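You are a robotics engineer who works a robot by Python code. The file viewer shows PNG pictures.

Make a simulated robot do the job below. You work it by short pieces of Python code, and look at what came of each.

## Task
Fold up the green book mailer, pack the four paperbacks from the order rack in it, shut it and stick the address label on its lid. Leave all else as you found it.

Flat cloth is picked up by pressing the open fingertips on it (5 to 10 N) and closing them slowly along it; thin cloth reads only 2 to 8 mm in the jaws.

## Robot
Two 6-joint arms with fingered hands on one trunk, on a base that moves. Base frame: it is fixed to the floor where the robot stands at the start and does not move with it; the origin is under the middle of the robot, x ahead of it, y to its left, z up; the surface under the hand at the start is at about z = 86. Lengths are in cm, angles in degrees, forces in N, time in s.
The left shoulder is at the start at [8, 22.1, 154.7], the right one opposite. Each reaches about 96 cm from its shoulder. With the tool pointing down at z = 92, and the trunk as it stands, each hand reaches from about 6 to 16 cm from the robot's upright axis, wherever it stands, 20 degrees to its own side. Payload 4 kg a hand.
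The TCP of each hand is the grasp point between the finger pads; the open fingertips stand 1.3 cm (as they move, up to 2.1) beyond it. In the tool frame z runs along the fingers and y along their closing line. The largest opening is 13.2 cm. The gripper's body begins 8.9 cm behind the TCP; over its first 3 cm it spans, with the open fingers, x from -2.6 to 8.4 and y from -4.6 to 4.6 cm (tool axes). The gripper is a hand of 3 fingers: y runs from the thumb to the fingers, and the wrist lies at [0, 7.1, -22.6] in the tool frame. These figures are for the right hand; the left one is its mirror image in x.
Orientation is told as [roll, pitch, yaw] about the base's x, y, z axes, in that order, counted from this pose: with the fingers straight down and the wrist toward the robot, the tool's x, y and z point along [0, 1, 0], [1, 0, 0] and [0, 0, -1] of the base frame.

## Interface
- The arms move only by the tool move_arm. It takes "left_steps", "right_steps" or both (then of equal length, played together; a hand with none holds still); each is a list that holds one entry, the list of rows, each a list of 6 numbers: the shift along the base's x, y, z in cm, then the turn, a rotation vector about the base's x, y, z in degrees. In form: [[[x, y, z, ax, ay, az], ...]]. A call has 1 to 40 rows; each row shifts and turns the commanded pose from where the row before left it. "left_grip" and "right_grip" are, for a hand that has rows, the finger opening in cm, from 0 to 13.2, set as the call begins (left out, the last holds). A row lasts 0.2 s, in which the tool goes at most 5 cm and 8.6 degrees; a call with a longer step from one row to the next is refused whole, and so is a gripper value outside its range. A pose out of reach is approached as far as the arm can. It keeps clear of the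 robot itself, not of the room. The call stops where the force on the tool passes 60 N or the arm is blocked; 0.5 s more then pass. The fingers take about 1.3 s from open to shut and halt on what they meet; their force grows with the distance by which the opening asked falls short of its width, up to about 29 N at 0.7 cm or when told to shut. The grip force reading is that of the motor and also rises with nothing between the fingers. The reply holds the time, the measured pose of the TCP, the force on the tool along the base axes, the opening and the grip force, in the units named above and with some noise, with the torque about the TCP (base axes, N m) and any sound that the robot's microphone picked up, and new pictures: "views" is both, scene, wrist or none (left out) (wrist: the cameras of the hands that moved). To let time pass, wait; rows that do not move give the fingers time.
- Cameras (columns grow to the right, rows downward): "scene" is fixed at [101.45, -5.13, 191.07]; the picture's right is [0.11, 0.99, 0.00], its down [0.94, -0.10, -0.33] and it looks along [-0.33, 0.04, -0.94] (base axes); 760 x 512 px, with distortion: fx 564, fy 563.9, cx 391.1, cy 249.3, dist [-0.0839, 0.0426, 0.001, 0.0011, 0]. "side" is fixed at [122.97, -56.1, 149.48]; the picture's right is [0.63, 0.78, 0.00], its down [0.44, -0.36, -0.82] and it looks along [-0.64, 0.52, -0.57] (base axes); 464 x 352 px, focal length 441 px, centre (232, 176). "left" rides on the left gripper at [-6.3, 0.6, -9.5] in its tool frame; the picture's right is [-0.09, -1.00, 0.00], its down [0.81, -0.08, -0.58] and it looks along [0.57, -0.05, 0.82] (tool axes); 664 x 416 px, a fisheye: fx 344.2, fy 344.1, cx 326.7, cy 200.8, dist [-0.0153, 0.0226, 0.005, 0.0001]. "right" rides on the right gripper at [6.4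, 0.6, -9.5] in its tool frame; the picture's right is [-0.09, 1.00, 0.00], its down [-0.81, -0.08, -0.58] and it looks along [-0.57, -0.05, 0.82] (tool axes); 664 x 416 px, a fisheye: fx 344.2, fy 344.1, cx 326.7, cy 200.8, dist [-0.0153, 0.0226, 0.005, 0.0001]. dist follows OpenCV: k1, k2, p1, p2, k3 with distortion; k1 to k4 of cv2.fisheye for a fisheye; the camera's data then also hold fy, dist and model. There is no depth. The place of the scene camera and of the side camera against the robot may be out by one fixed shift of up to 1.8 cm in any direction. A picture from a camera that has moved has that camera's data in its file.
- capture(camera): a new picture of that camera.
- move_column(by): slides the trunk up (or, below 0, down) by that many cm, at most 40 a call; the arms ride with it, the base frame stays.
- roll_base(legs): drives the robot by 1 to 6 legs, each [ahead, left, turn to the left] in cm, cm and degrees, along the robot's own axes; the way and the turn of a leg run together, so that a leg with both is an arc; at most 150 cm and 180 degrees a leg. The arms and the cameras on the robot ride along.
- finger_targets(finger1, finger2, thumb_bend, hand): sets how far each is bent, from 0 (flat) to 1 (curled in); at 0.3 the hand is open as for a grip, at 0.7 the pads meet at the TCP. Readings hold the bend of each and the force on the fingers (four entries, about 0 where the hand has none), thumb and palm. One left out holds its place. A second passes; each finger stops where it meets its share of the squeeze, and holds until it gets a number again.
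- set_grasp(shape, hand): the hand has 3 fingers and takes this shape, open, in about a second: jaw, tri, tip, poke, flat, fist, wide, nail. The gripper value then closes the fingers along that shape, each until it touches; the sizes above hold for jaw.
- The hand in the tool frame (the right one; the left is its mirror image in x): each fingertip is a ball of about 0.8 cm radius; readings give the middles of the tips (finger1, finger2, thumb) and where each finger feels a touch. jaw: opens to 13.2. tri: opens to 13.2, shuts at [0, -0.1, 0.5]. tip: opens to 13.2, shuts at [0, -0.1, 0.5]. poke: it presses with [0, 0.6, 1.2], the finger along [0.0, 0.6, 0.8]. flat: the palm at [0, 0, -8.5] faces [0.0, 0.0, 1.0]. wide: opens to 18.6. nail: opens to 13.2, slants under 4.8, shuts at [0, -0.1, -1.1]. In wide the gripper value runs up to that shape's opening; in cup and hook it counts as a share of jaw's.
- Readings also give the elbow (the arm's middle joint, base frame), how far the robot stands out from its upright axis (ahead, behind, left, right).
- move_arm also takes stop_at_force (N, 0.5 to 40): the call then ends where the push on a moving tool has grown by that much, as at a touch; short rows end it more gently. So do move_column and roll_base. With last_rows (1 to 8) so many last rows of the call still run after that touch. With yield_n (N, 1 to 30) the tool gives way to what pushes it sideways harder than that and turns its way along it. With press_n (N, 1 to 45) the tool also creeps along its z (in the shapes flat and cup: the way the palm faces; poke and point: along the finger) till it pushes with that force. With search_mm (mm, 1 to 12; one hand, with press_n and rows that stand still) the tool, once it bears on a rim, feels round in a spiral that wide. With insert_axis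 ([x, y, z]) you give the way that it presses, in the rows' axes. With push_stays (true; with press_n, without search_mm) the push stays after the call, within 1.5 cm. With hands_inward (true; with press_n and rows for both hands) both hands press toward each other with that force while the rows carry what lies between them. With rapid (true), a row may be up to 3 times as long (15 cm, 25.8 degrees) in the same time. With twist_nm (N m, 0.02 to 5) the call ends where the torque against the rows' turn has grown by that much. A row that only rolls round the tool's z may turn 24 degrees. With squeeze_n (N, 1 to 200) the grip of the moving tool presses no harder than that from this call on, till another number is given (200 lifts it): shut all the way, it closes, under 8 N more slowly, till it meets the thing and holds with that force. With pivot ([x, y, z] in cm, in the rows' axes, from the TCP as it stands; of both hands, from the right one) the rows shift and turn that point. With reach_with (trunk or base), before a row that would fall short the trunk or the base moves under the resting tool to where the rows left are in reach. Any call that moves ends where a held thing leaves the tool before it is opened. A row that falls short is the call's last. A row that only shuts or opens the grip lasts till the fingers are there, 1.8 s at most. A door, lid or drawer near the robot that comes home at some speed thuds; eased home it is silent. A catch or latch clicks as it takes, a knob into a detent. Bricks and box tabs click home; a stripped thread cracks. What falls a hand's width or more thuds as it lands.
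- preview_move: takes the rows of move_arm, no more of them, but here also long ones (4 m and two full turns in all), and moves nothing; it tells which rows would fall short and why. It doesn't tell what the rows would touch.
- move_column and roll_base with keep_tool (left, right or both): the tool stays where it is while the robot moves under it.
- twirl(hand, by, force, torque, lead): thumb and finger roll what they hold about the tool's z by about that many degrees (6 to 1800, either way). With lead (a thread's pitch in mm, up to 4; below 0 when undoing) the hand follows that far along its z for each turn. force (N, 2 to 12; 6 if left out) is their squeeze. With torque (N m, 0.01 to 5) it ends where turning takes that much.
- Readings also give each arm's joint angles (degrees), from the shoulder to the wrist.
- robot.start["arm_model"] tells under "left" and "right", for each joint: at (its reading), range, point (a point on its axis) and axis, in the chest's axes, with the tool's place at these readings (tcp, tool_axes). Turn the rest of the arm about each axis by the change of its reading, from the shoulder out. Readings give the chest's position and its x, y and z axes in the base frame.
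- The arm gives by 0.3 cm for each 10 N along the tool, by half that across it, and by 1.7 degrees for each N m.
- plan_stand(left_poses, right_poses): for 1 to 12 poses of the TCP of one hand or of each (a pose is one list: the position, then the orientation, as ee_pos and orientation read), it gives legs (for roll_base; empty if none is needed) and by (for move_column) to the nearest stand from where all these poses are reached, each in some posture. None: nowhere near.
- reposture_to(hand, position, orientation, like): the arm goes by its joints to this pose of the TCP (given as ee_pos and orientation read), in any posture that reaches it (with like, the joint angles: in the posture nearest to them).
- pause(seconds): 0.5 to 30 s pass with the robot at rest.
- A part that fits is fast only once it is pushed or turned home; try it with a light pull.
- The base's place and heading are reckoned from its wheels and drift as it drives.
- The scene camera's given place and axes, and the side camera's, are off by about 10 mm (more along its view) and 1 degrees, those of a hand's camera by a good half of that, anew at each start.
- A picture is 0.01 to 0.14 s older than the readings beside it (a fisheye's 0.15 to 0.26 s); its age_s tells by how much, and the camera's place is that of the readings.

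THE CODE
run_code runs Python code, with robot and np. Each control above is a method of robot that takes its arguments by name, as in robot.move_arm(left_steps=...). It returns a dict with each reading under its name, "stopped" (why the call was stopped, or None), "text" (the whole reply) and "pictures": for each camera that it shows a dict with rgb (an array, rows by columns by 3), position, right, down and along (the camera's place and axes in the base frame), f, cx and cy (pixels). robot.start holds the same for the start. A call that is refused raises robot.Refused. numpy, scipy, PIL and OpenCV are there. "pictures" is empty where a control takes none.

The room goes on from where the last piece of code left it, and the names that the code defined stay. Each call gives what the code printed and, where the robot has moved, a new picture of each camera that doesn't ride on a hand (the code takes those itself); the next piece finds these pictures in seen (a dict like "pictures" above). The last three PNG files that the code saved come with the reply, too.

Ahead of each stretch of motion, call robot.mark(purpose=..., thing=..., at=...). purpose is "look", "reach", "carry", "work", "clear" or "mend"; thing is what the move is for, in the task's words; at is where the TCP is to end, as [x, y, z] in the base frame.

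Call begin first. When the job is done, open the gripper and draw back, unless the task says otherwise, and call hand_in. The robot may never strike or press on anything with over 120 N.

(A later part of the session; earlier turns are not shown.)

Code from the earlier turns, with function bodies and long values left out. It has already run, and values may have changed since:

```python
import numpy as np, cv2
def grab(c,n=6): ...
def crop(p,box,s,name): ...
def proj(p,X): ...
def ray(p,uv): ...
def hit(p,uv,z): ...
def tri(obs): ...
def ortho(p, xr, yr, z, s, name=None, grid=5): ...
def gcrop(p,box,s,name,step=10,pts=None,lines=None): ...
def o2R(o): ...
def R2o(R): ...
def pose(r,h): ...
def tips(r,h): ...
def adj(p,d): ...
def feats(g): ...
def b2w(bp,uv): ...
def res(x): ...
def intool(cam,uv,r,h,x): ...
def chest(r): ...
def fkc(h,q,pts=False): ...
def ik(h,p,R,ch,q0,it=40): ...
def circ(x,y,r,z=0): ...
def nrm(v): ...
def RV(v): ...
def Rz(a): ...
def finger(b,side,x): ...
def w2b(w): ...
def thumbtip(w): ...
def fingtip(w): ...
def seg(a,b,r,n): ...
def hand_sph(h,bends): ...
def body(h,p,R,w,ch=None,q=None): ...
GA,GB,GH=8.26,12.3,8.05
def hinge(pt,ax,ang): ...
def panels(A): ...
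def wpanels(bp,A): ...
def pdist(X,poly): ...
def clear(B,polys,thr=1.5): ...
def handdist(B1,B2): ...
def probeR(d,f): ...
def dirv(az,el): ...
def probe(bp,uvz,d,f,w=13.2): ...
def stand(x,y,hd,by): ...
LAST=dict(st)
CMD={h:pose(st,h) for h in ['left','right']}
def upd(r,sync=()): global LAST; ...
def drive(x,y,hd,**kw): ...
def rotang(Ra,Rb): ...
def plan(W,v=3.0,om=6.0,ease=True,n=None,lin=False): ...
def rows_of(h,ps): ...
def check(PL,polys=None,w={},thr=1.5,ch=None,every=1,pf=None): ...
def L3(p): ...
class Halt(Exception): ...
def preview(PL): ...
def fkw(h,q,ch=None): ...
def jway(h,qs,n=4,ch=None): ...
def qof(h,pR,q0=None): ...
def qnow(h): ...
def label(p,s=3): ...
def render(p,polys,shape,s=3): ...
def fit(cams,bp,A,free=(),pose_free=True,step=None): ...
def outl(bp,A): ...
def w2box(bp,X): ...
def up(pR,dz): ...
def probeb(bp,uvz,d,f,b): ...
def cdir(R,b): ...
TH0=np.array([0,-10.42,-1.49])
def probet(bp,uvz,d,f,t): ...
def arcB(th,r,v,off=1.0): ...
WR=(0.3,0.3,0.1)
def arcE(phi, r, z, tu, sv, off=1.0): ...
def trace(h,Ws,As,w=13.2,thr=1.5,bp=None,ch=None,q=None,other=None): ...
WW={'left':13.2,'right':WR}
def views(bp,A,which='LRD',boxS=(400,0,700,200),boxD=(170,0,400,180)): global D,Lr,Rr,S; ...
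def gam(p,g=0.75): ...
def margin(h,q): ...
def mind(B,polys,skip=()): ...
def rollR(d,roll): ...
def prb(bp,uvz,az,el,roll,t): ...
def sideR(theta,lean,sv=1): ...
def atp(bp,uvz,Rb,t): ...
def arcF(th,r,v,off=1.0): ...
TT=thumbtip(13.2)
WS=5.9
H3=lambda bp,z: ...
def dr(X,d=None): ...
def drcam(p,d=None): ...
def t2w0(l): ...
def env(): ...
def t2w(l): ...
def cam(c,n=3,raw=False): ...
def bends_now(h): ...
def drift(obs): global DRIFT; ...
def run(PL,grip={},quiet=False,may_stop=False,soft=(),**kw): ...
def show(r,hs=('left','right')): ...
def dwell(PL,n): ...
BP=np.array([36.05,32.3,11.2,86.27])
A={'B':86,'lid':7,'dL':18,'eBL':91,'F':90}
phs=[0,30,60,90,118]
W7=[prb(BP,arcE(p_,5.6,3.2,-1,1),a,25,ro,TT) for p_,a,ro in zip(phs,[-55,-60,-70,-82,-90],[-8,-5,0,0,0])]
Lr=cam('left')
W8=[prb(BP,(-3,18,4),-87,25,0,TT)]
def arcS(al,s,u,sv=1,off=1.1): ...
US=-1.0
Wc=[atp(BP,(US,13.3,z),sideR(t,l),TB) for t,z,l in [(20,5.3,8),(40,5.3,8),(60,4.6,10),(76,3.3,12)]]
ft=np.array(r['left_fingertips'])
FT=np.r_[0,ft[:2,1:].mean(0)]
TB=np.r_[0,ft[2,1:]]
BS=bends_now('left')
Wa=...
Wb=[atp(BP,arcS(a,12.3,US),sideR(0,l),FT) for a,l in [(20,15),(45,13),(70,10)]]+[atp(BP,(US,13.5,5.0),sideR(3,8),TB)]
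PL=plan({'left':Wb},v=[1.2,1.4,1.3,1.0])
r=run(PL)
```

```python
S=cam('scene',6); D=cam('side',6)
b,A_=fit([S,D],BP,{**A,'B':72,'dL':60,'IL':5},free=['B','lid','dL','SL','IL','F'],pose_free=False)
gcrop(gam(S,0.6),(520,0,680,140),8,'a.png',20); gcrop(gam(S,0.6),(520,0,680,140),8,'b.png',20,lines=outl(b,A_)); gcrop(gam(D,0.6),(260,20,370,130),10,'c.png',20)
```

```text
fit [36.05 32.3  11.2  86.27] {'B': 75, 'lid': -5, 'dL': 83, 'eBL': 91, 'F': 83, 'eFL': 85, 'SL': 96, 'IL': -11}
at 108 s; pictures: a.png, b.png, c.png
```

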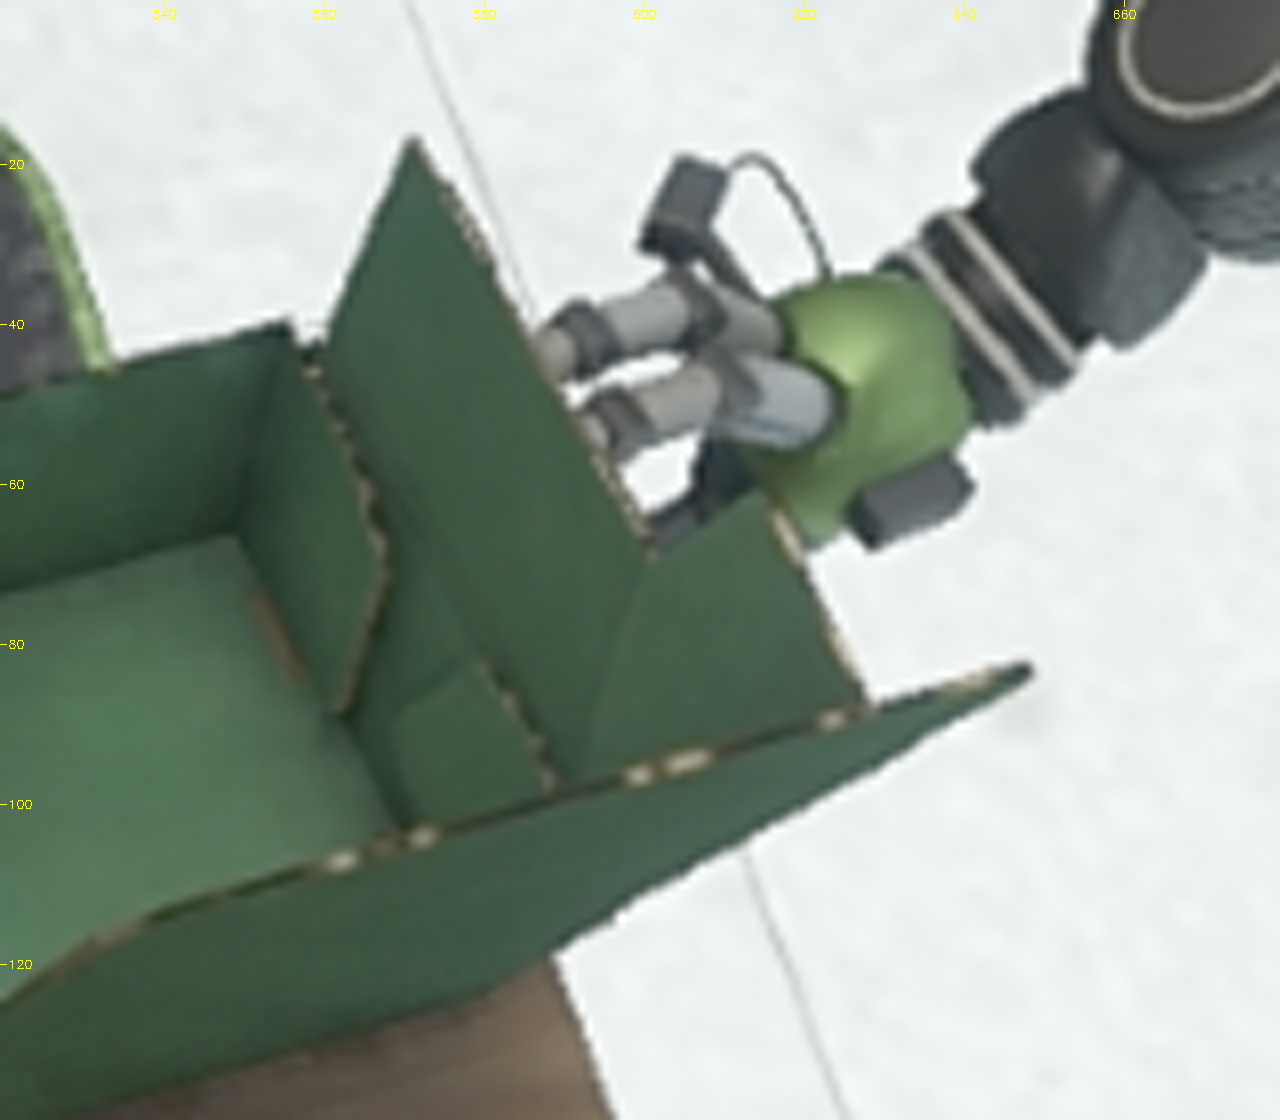

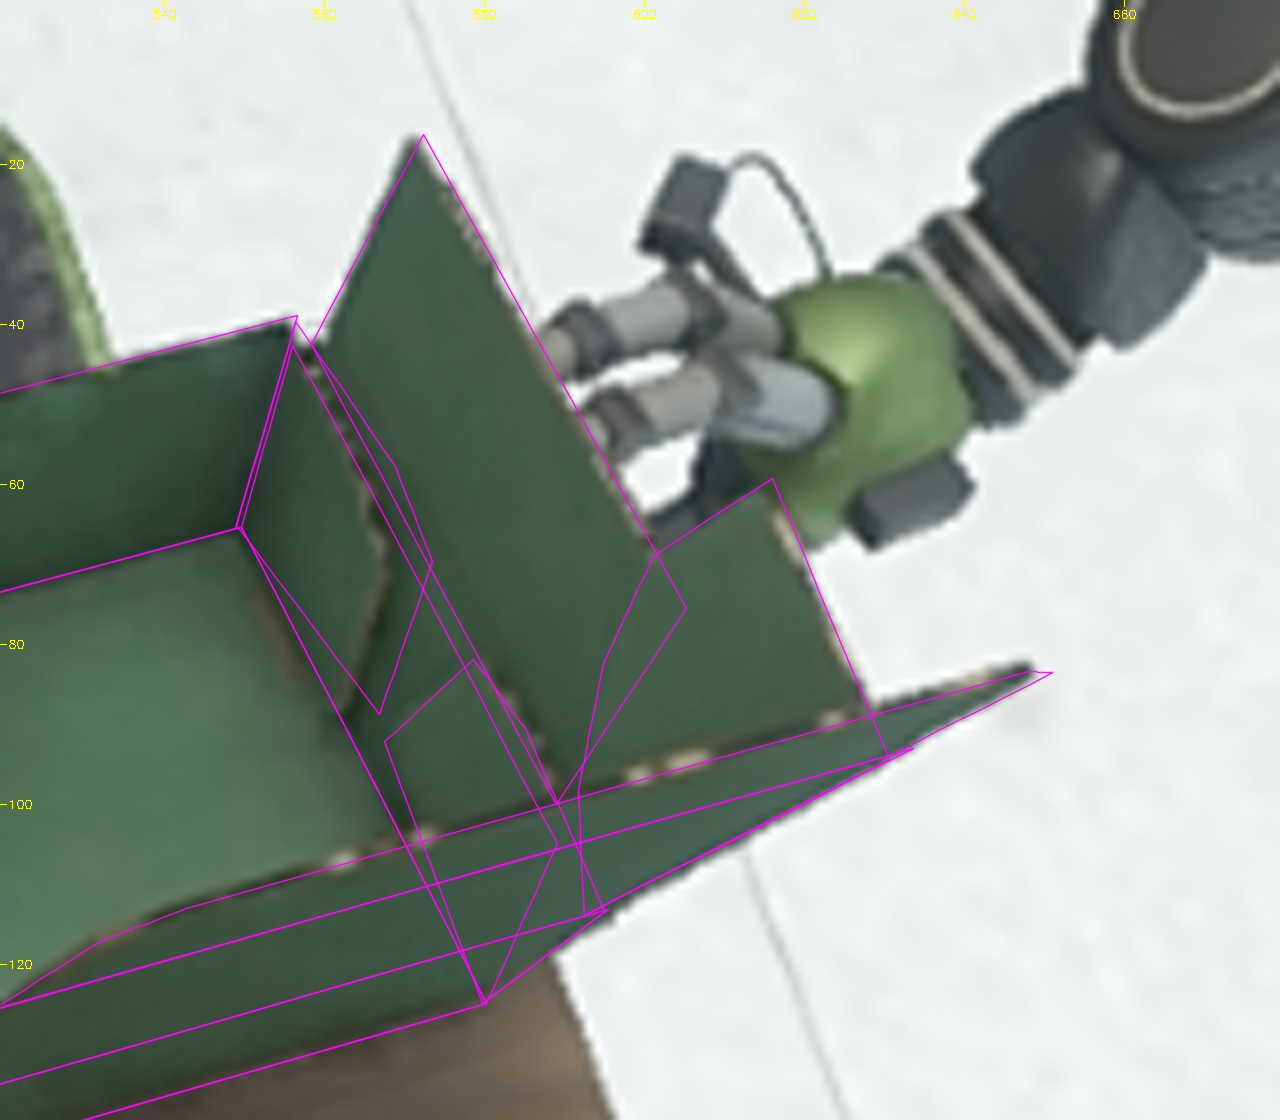

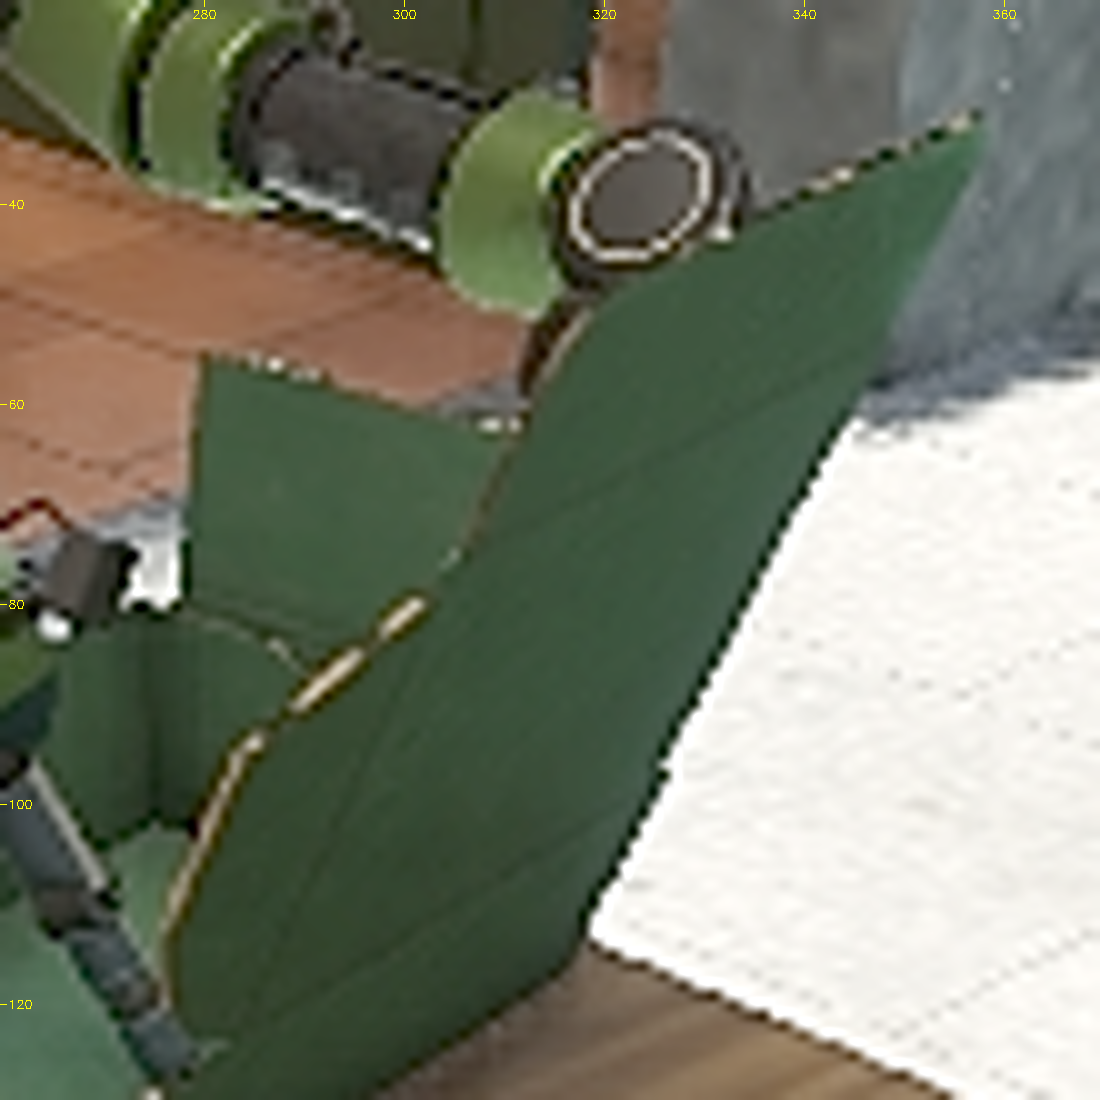

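```python
print(LAST['left_fingertips'],w2box(BP,tips(LAST,'left')))
Wc=[atp(BP,(US,v,z),sideR(t,l),TB) for t,v,z,l in [(20,13.6,5.3,7),(42,13.6,5.3,7),(60,13.6,4.6,9),(76,13.5,3.3,12)]]
PL=plan({'left':Wc[:2]},v=0.8,om=3.5)
r=run(PL); print(r['left_fingertips'],w2box(BP,tips(r,'left')))
S=cam('scene',4); D=cam('side',4); Lr=cam('left')
gcrop(gam(S,0.6),(500,0,680,140),7,'a.png',20); gcrop(gam(Lr,0.6),(0,0,664,416),1.8,'b.png',50); gcrop(gam(D,0.6),(230,10,370,140),7,'c.png',20)
```

```text
[[-1.18, 6.71, 0.21], [1.13, 6.06, 0.49], [0.04, -1.31, 0.34]] [[-2.18 13.26 13.19]
 [ 0.15 13.34 12.55]
 [-0.93 13.71  5.19]]
  off left [0.11 0.47 0.13] 30.1
t 110.1 stopped: stopped in row 6 (left hand): the held thing left the tool; the commanded pose is now the measured one base [-25.29, 41.86, 3.1] chestz 142.53
  left [32.62, 45.29, 92.9] [8.9, -78.1, -80.4] F [0.0, 0.9, -0.2] w 6.52 gf 0.8 [0.1, 1.3, 0.0, 0.0, 0.0, 0.1] q [ -3.   9.   0.  85.  36. -81. -74.]
  > stopped in row 6 (left hand): the held thing left the tool; the commanded pose is now the measured one
Traceback (most recent call last):
  File "code53", line 5, in <module>
    r=run(PL); print(r['left_fingertips'],w2box(BP,tips(r,'left')))
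  File "code43", line 18, in run
    if bad: show(r,list(PL)); raise Halt('move fell short')
                              ^^^^^^^^^^^^^^^^^^^^^^^^^^^^^
Halt: move fell short
at 110 s; pictures: scene, side
```

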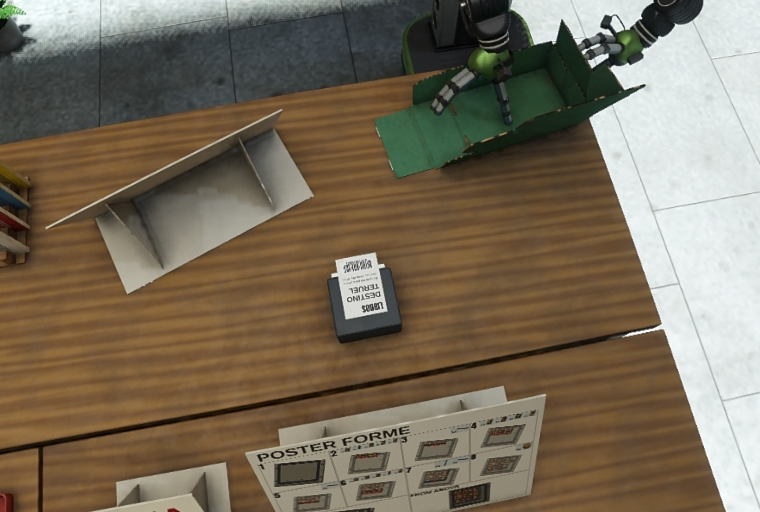

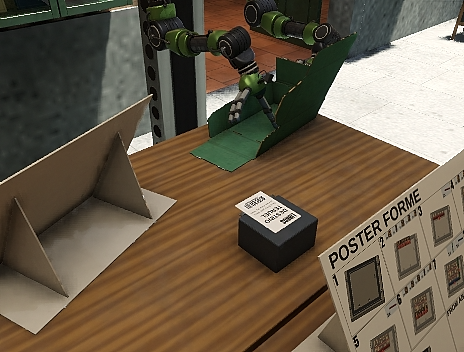

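```python
S=cam('scene',4); D=cam('side',4); Lr=cam('left')
b,A_=fit([S,D],BP,{**A_,'SL':92,'IL':15,'dL':95},free=['B','lid','dL','SL','IL','F'])
print(LAST['left_fingertips'],w2box(b,tips(LAST,'left')),w2box(b,tips(LAST,'right')[2]),LAST['right_contact_force'])
gcrop(gam(S,0.6),(370,0,680,190),4.5,'a.png',20,lines=outl(b,A_)); gcrop(gam(S,0.6),(520,0,680,140),7,'b.png',20); gcrop(gam(Lr,0.6),(0,0,664,416),1.6,'c.png',50,lines=outl(b,A_))
```

```text
fit [36.88 29.5  13.94 86.27] {'B': 77, 'lid': -3, 'dL': 116, 'eBL': 91, 'F': 84, 'eFL': 85, 'SL': 86, 'IL': -1}
[[-1.18, 6.71, 0.21], [1.18, 6.32, 0.61], [0.06, -1.21, 0.41]] [[-1.6  14.68 13.12]
 [ 0.79 14.55 12.73]
 [-0.22 16.2   5.36]] [[ 2.77 -0.52  0.85]] [-0.1, -0.1, 0.6]
at 111 s; pictures: a.png, b.png, c.png
```

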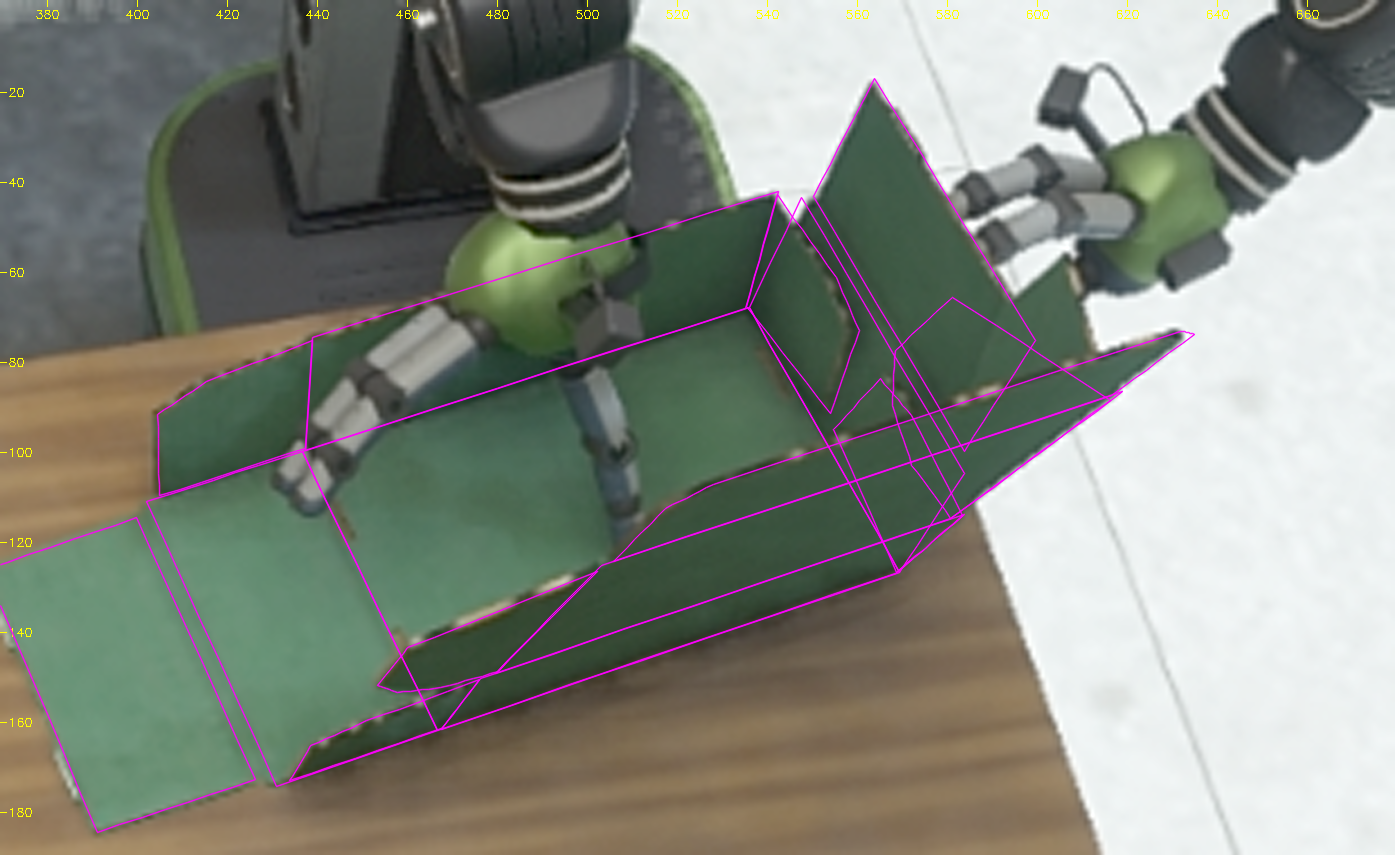

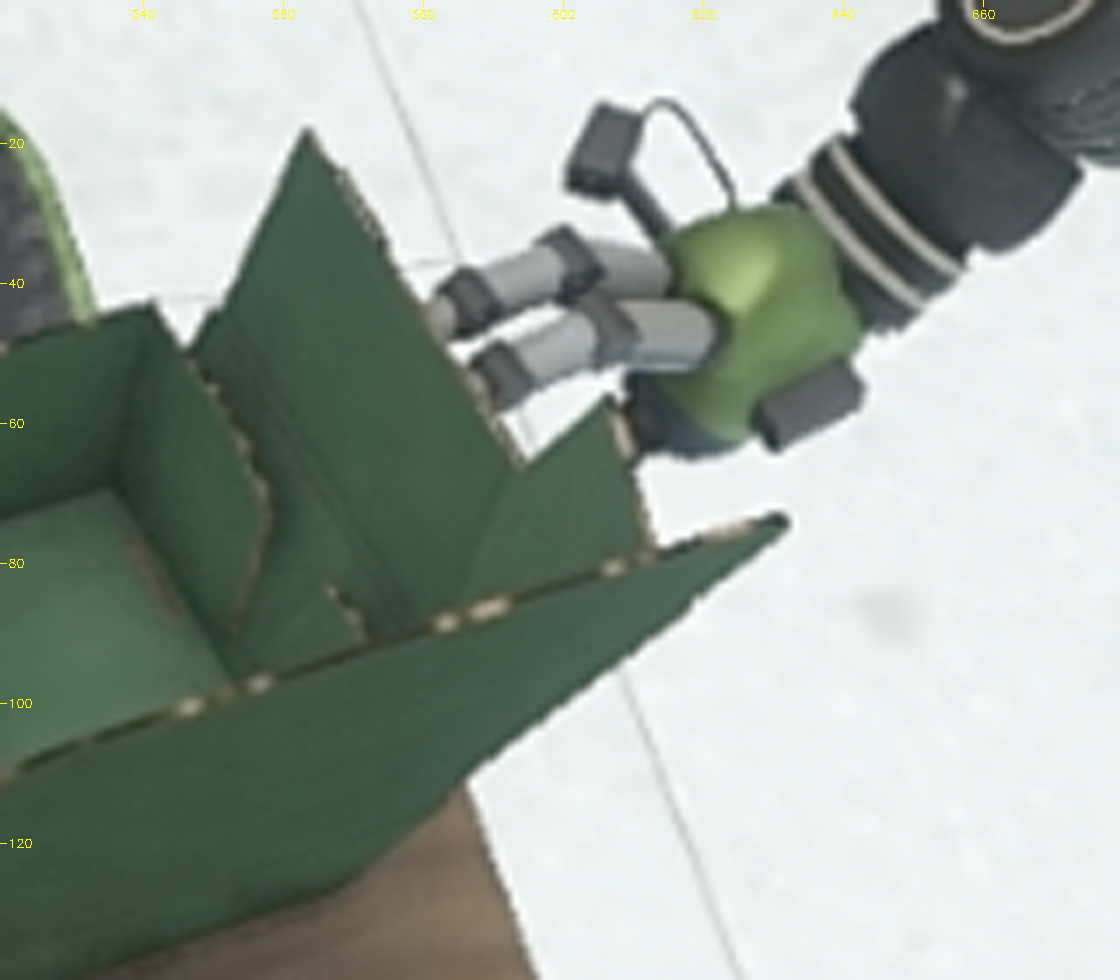

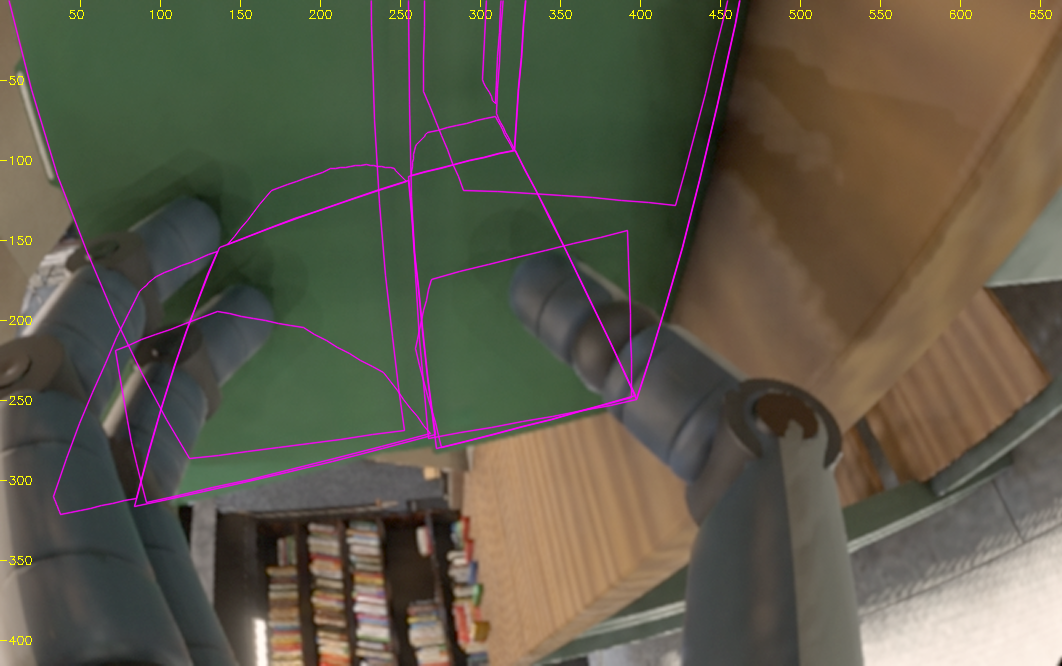

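```python
BP=b.copy(); A={**A_,'dL':88}
for h in CMD: CMD[h]=pose(LAST,h)
PL=plan({'right':[prb(BP,(2.5,-2,1.3),10,60,95,TH0),prb(BP,(2.2,-3.6,0.8),12,60,95,TH0)]},v=1.0,ease=False); PL=dwell(PL,1)
robot.mark(purpose='mend',thing='green book mailer',at=L3(PL['right'][-1][0]))
r=run(PL,quiet=True)
def hold(h,n):
    r=upd(robot.move_arm(**{h+'_steps':[[[0]*6]*4]},press_n=n,insert_axis=[0,0,-1],push_stays=True),(h,)); show(r); return r
r=hold('right',17)
S=cam('scene'); D=cam('side'); b,A_=fit([S,D],BP,A,free=['B','SL','IL','F'])
print(w2box(b,tips(LAST,'left')),w2box(b,tips(LAST,'right')[2]))
```

```text
off right [-0.29  0.04  0.21] 0.4
t 114.1 stopped: None base [-25.3, 41.88, 3.2] chestz 142.54
  left [32.39, 45.41, 92.92] [9.6, -78.0, -80.8] F [-0.3, -0.2, -1.1] w 6.18 gf 0.7 [0.0, 0.3, 0.0, 0.0, 0.0, 0.1] q [ -3.   9.   0.  85.  36. -81. -75.]
  right [40.41, 17.38, 91.28] [35.7, -29.3, -89.9] F [-0.5, -0.4, 15.9] w 15.81 gf 8.0 [0.0, 0.0, 0.1, 0.0, 15.7, 0.0] q [  4.   8.   0.  96.  15. -77.  69.]
fit [37.28 28.68 14.14 86.27] {'B': 82, 'lid': -3, 'dL': 88, 'eBL': 91, 'F': 84, 'eFL': 85, 'SL': 81, 'IL': 1}
[[-1.95 16.03 12.78]
 [ 0.47 15.6  12.18]
 [-0.55 17.15  5.39]] [[ 1.92 -2.87  0.93]]
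at 114 s; pictures: scene, side
```

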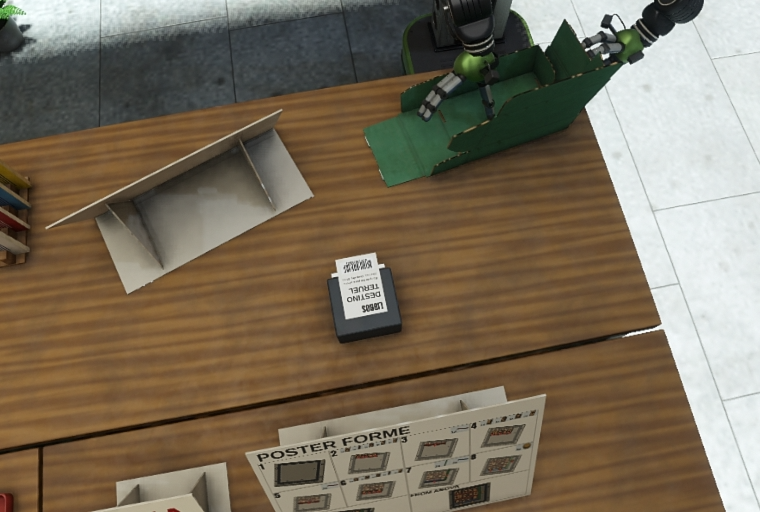

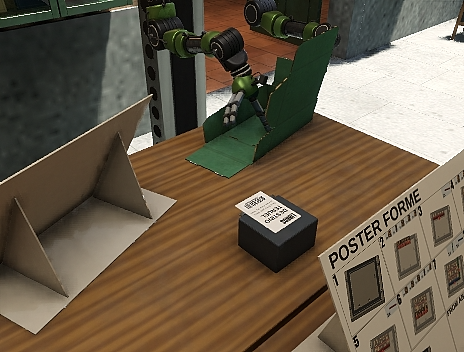

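```python
BP=b.copy(); A=dict(A_); BS=bends_now('left'); WW['right']=WR
Wc=[atp(BP,(US,v,z),sideR(t,l),TB) for t,v,z,l in [(12,14.2,5.3,7),(25,13.7,5.3,7),(44,13.6,5.3,8),(60,13.6,4.6,11),(74,13.5,3.3,14)]]
trace('left',Wc,[{'SL':90,'IL':i} for i in (15,38,66,100,126)],w=BS,thr=0.3)
def runw(h,Ws,v=0.8,om=3.5,**kw):
    """run through waypoints; go on if the call ends only because a touch was lost"""
    PL=plan({h:Ws},v=v,om=om)
    for k in range(4):
        r=run(PL,may_stop=True,**kw)
        if not r['stopped']: return r
        if 'left the tool' not in r['stopped']: raise Halt(r['stopped'])
        p,R=CMD[h]; i=int(np.argmin([np.linalg.norm(q-p)+0.15*rotang(Q,R) for q,Q in PL[h]]))
        if i>=len(PL[h])-1: return r
        PL={h:PL[h][i+1:]}
    return r
robot.mark(purpose='work',thing='green book mailer',at=L3(Wc[-1][0]))
r=runw('left',Wc[:3],v=0.9,om=4); print(r['left_fingertips'],w2box(BP,tips(r,'left')),r['right_contact_force'])
S=cam('scene',4); D=cam('side',4); Lr=cam('left')
gcrop(gam(S,0.6),(480,0,660,140),7,'a.png',20); gcrop(gam(Lr,0.6),(0,0,664,416),1.8,'b.png',50); gcrop(gam(D,0.6),(220,10,360,140),7,'c.png',20)
```

```text
0 [ -7.   9.   0.  84.  34. -77. -69.] 0.0 ['IL:f1d:-0.0'] f1d-palm:12.8
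1 [-12.  12.   0.  88.  20. -85. -61.] 0.0 ['eFL:thd:-0.2', 'IL:f2d:-0.7'] f1d-palm:10.6
2 [-19.  16.   0.  89.   2. -98. -54.] 0.0 ['eFL:thd:-0.3', 'SL:thd:0.2', 'IL:f2d:-0.7'] f1d-palm:8.6
3 [ -26.   21.    0.   85.  -14. -105.  -50.] 0.0 ['eFL:thd:-0.2', 'SL:thd:0.3', 'IL:f1d:-0.6'] f1d-thp:8.0
4 [ -32.   25.    0.   75.  -27. -108.  -47.] 0.02 ['eFL:thd:-0.3', 'SL:thd:0.2', 'IL:f2d:-0.8'] wrist-wrist:5.4
  off left [-0.21  0.13  0.07] 0.5
t 117.6 stopped: None base [-25.29, 41.86, 3.2] chestz 142.54
  left [32.9, 41.1, 92.82] [8.1, -46.4, -75.6] F [0.5, 0.2, 3.3] w 6.19 gf 1.8 [1.3, 1.6, 0.1, 0.0, 0.0, 0.0] q [-19.  15.   0.  91.   2. -98. -54.]
[[-1.17, 6.42, -0.11], [1.18, 6.6, 0.37], [0.05, -1.18, 0.53]] [[-2.37  8.64 11.16]
 [ 0.02  8.42 11.19]
 [-1.1  13.55  5.34]] [-2.3, 0.3, 18.2]
at 118 s; pictures: scene, side, a.png, b.png, c.png
```

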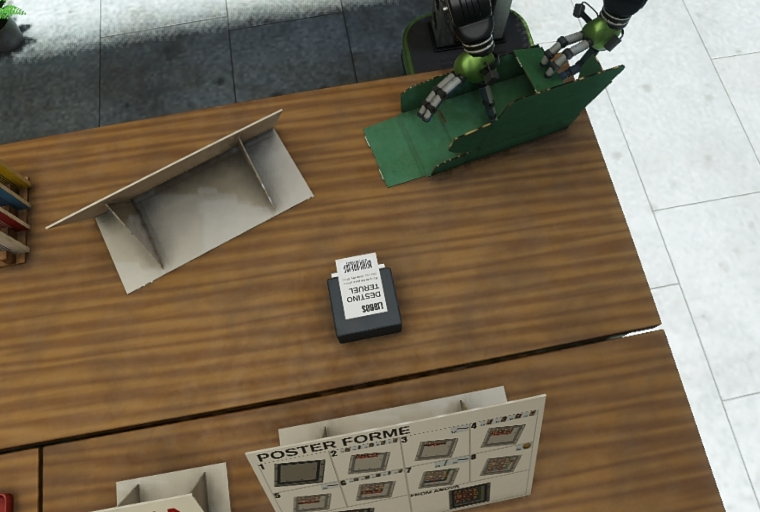

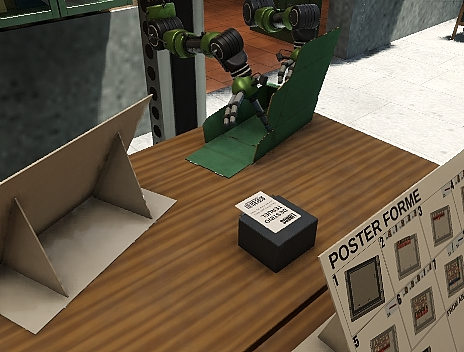

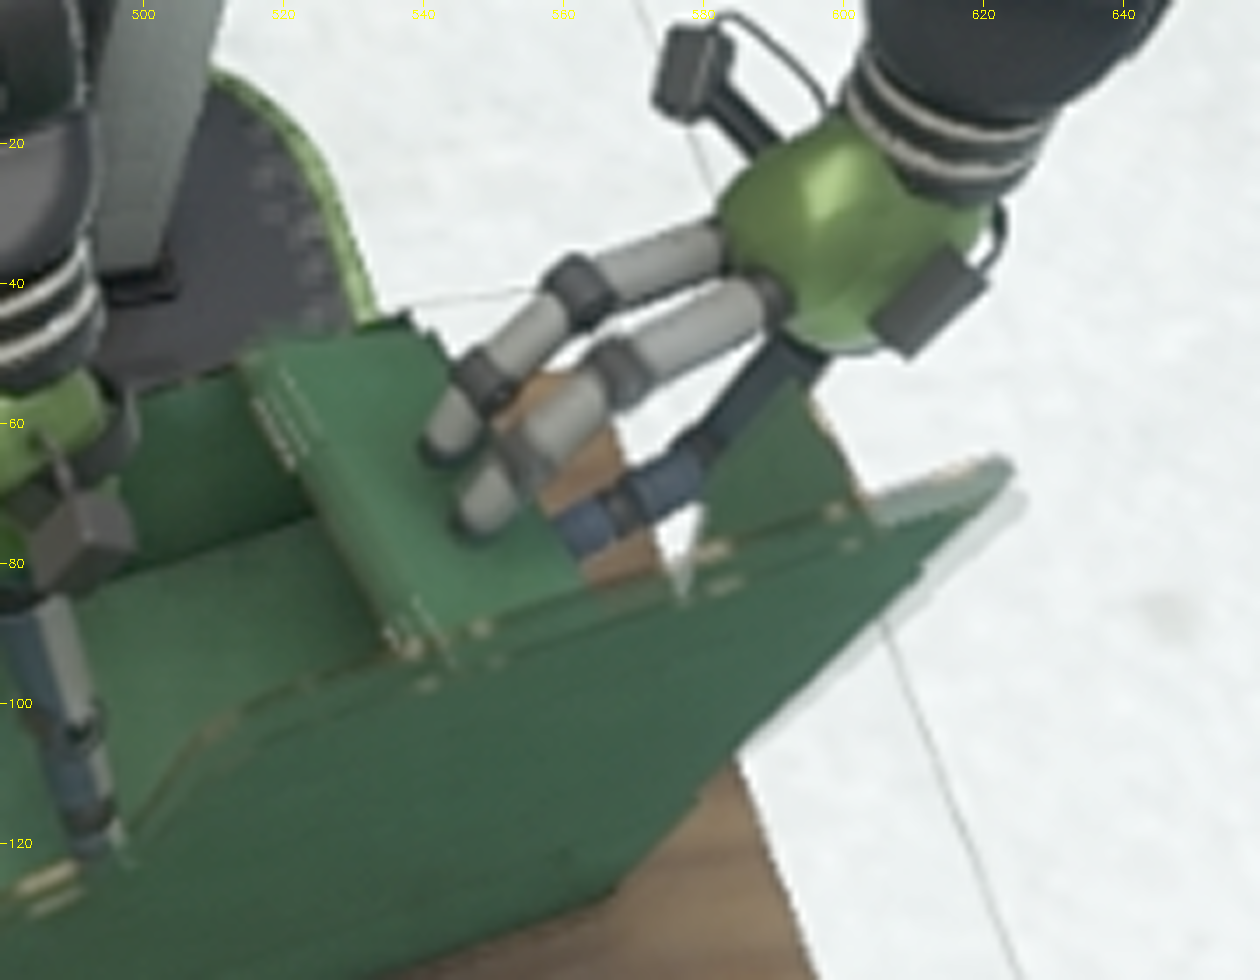

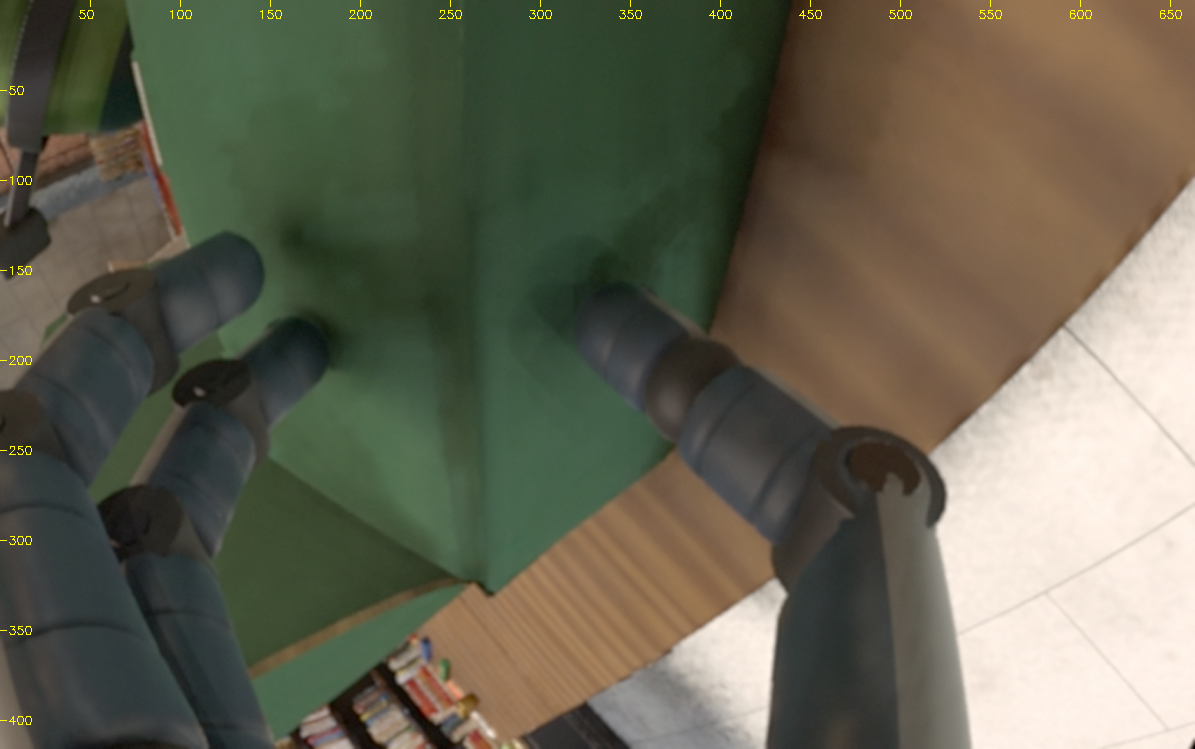

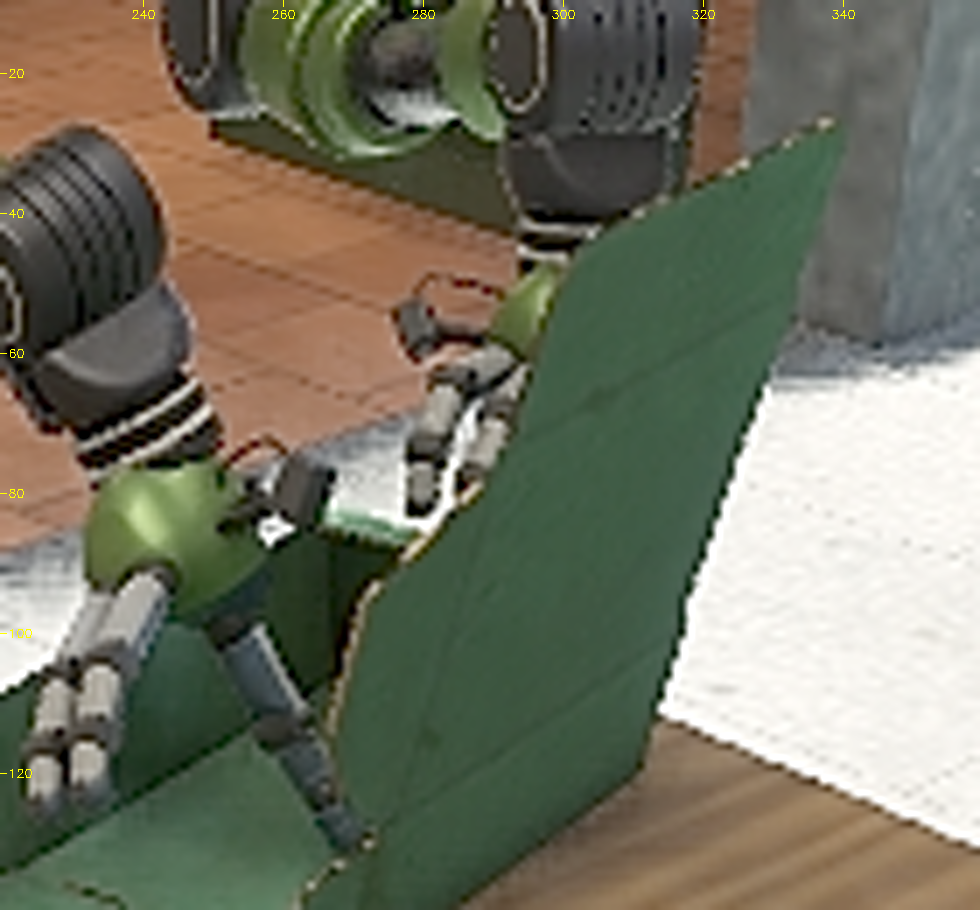

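```python
r=runw('left',Wc[3:],v=0.9,om=4); print(r['left_fingertips'],w2box(BP,tips(r,'left')),r['right_contact_force'])
S=cam('scene',2); D=cam('side',2); Lr=cam('left',2); Rr=cam('right',2)
gcrop(gam(S,0.6),(460,0,640,140),7,'a.png',20); gcrop(gam(Lr,0.6),(0,0,664,416),1.8,'b.png',50); gcrop(gam(D,0.6),(220,10,360,140),7,'c.png',20)
```

```text
off left [-0.31  0.15  0.21] 0.2
t 121.1 stopped: None base [-25.31, 41.89, 3.2] chestz 142.53
  left [32.91, 40.53, 90.46] [14.1, -16.1, -76.0] F [0.5, -0.2, 2.5] w 5.77 gf 1.4 [1.8, 0.8, 0.0, 0.0, 0.0, 0.1] q [ -33.   24.    0.   78.  -27. -109.  -47.]
[[-1.13, 5.74, -0.39], [1.18, 6.23, 0.47], [-0.03, -1.35, 0.51]] [[-2.55  7.07  5.88]
 [-0.1   6.52  5.76]
 [-1.25 13.71  3.33]] [-3.7, 7.6, 17.1]
at 121 s; pictures: scene, side, a.png, b.png, c.png
```

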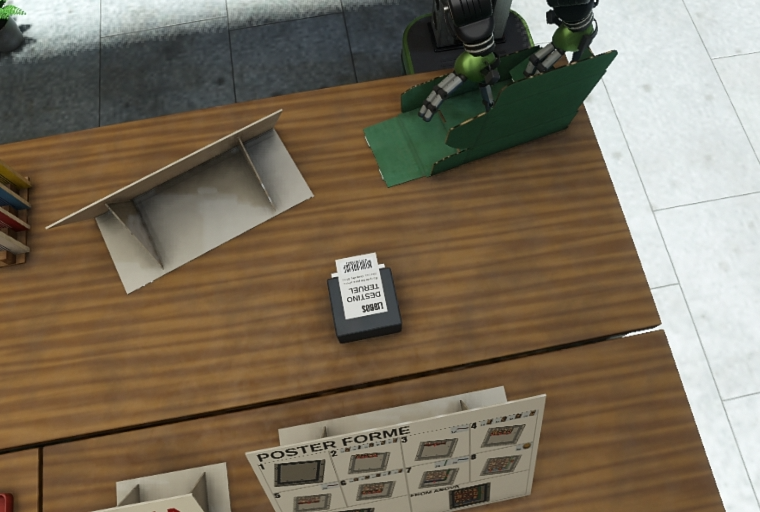

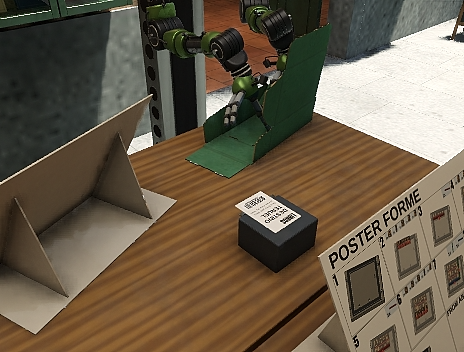

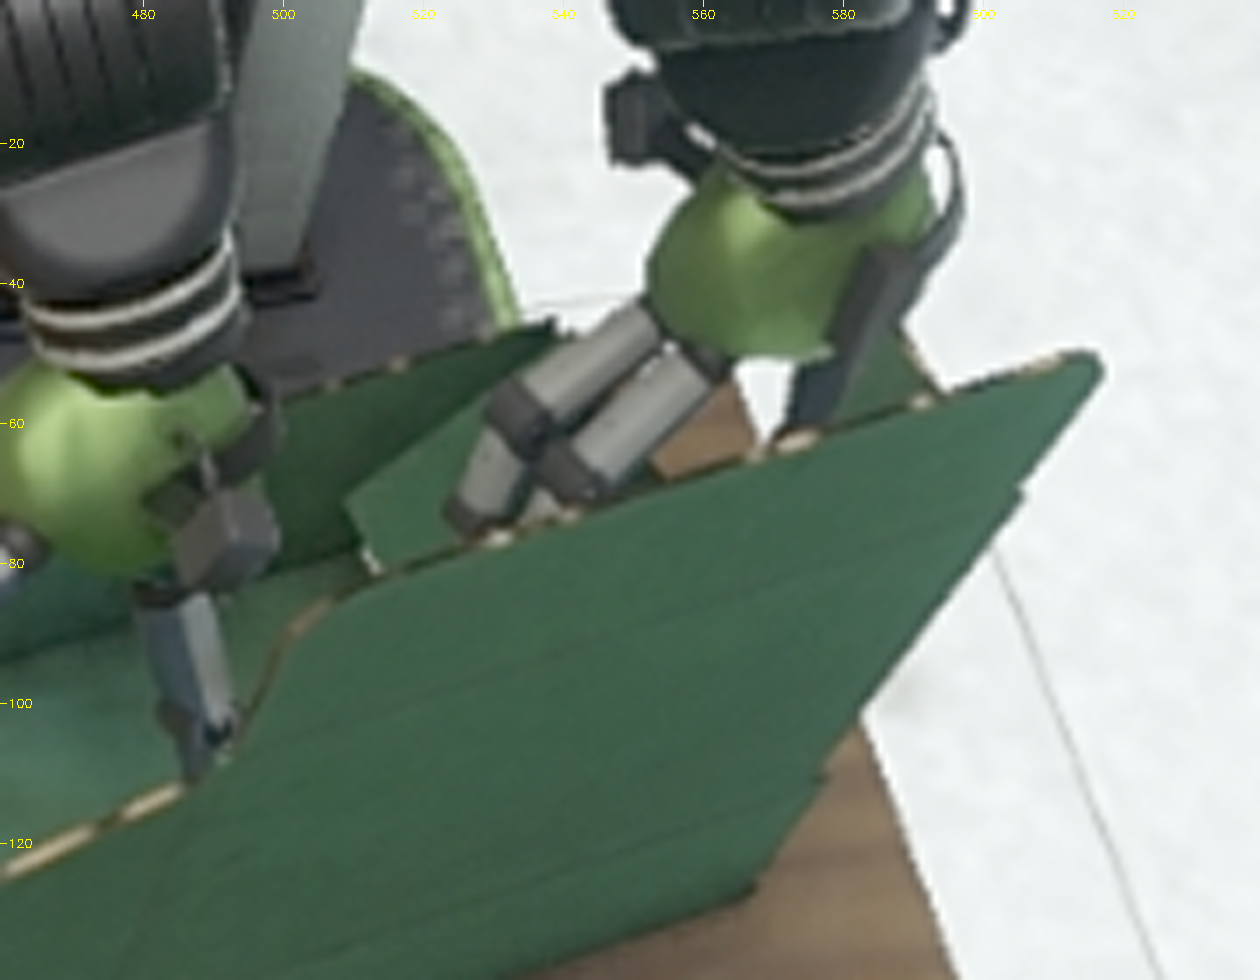

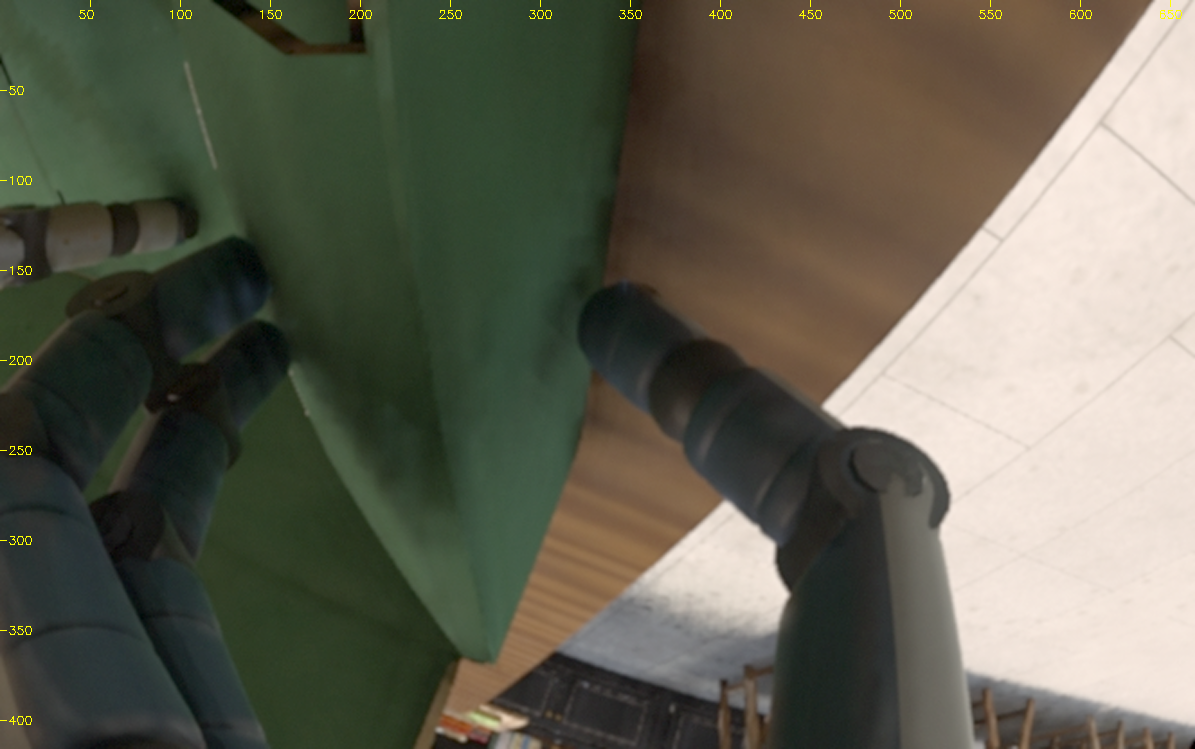

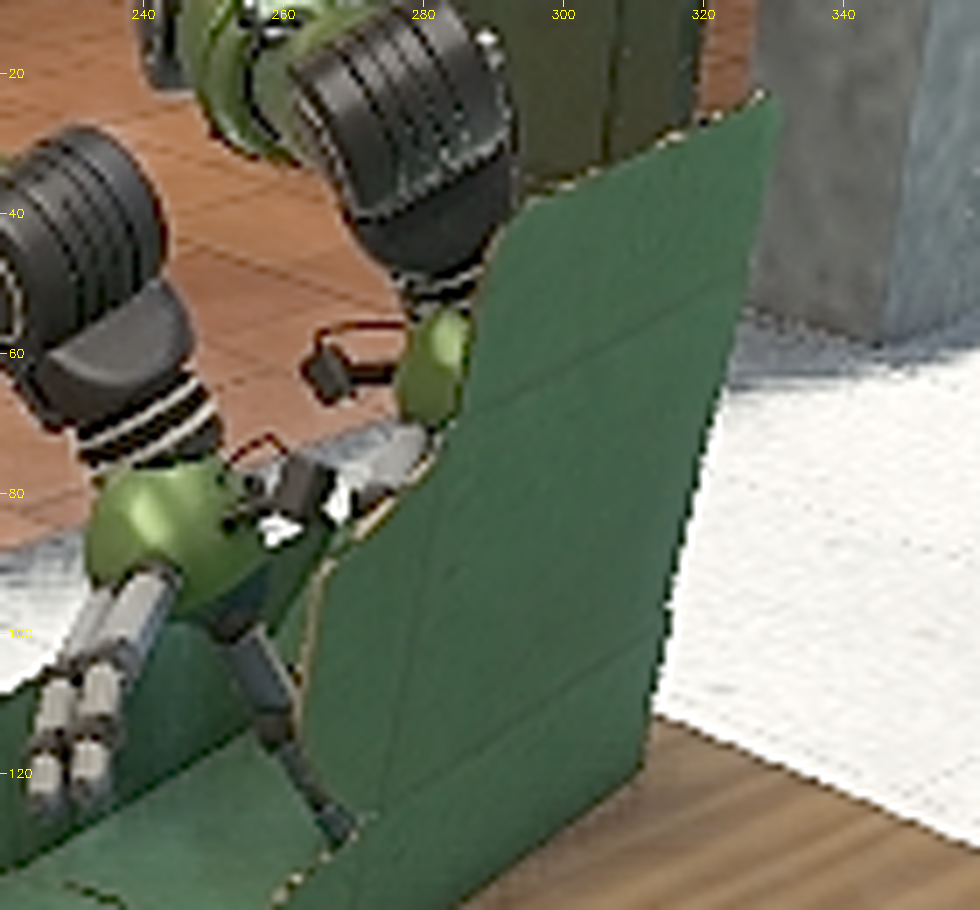

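```python
r=upd(robot.finger_targets(finger1=0.72,finger2=0.72,hand='left')); show(r); print(r['left_fingertips'],r['left_bend'],w2box(BP,tips(r,'left')))
S=cam('scene',2); D=cam('side',2); Lr=cam('left',2)
gcrop(gam(S,0.6),(460,0,640,140),7,'a.png',20); gcrop(gam(Lr,0.5),(0,0,664,416),1.8,'b.png',50)
```

```text
t 122.6 stopped: None base [-25.3, 41.88, 3.2] chestz 142.55
  left [33.02, 40.43, 90.44] [14.1, -16.0, -76.1] F [0.0, -1.7, 1.6] w 4.91 gf 1.1 [1.6, 0.8, 0.1, 0.1, 0.0, 0.1] q [ -33.   24.    0.   78.  -27. -109.  -47.]
  right [40.56, 17.24, 91.19] [35.8, -28.9, -90.2] F [-0.1, -1.2, 15.5] w 16.23 gf 8.5 [0.0, 0.0, 0.1, 0.0, 16.2, 0.1] q [  4.   8.   0.  96.  16. -77.  69.]
[[-1.2, 4.93, 0.5], [1.24, 4.7, 0.64], [0.02, -1.34, 0.44]] [0.45, 0.46, 0.68] [[-2.33  7.48  4.78]
 [ 0.07  7.82  5.16]
 [-1.13 13.6   3.4 ]]
at 123 s; pictures: scene, side, a.png, b.png
```

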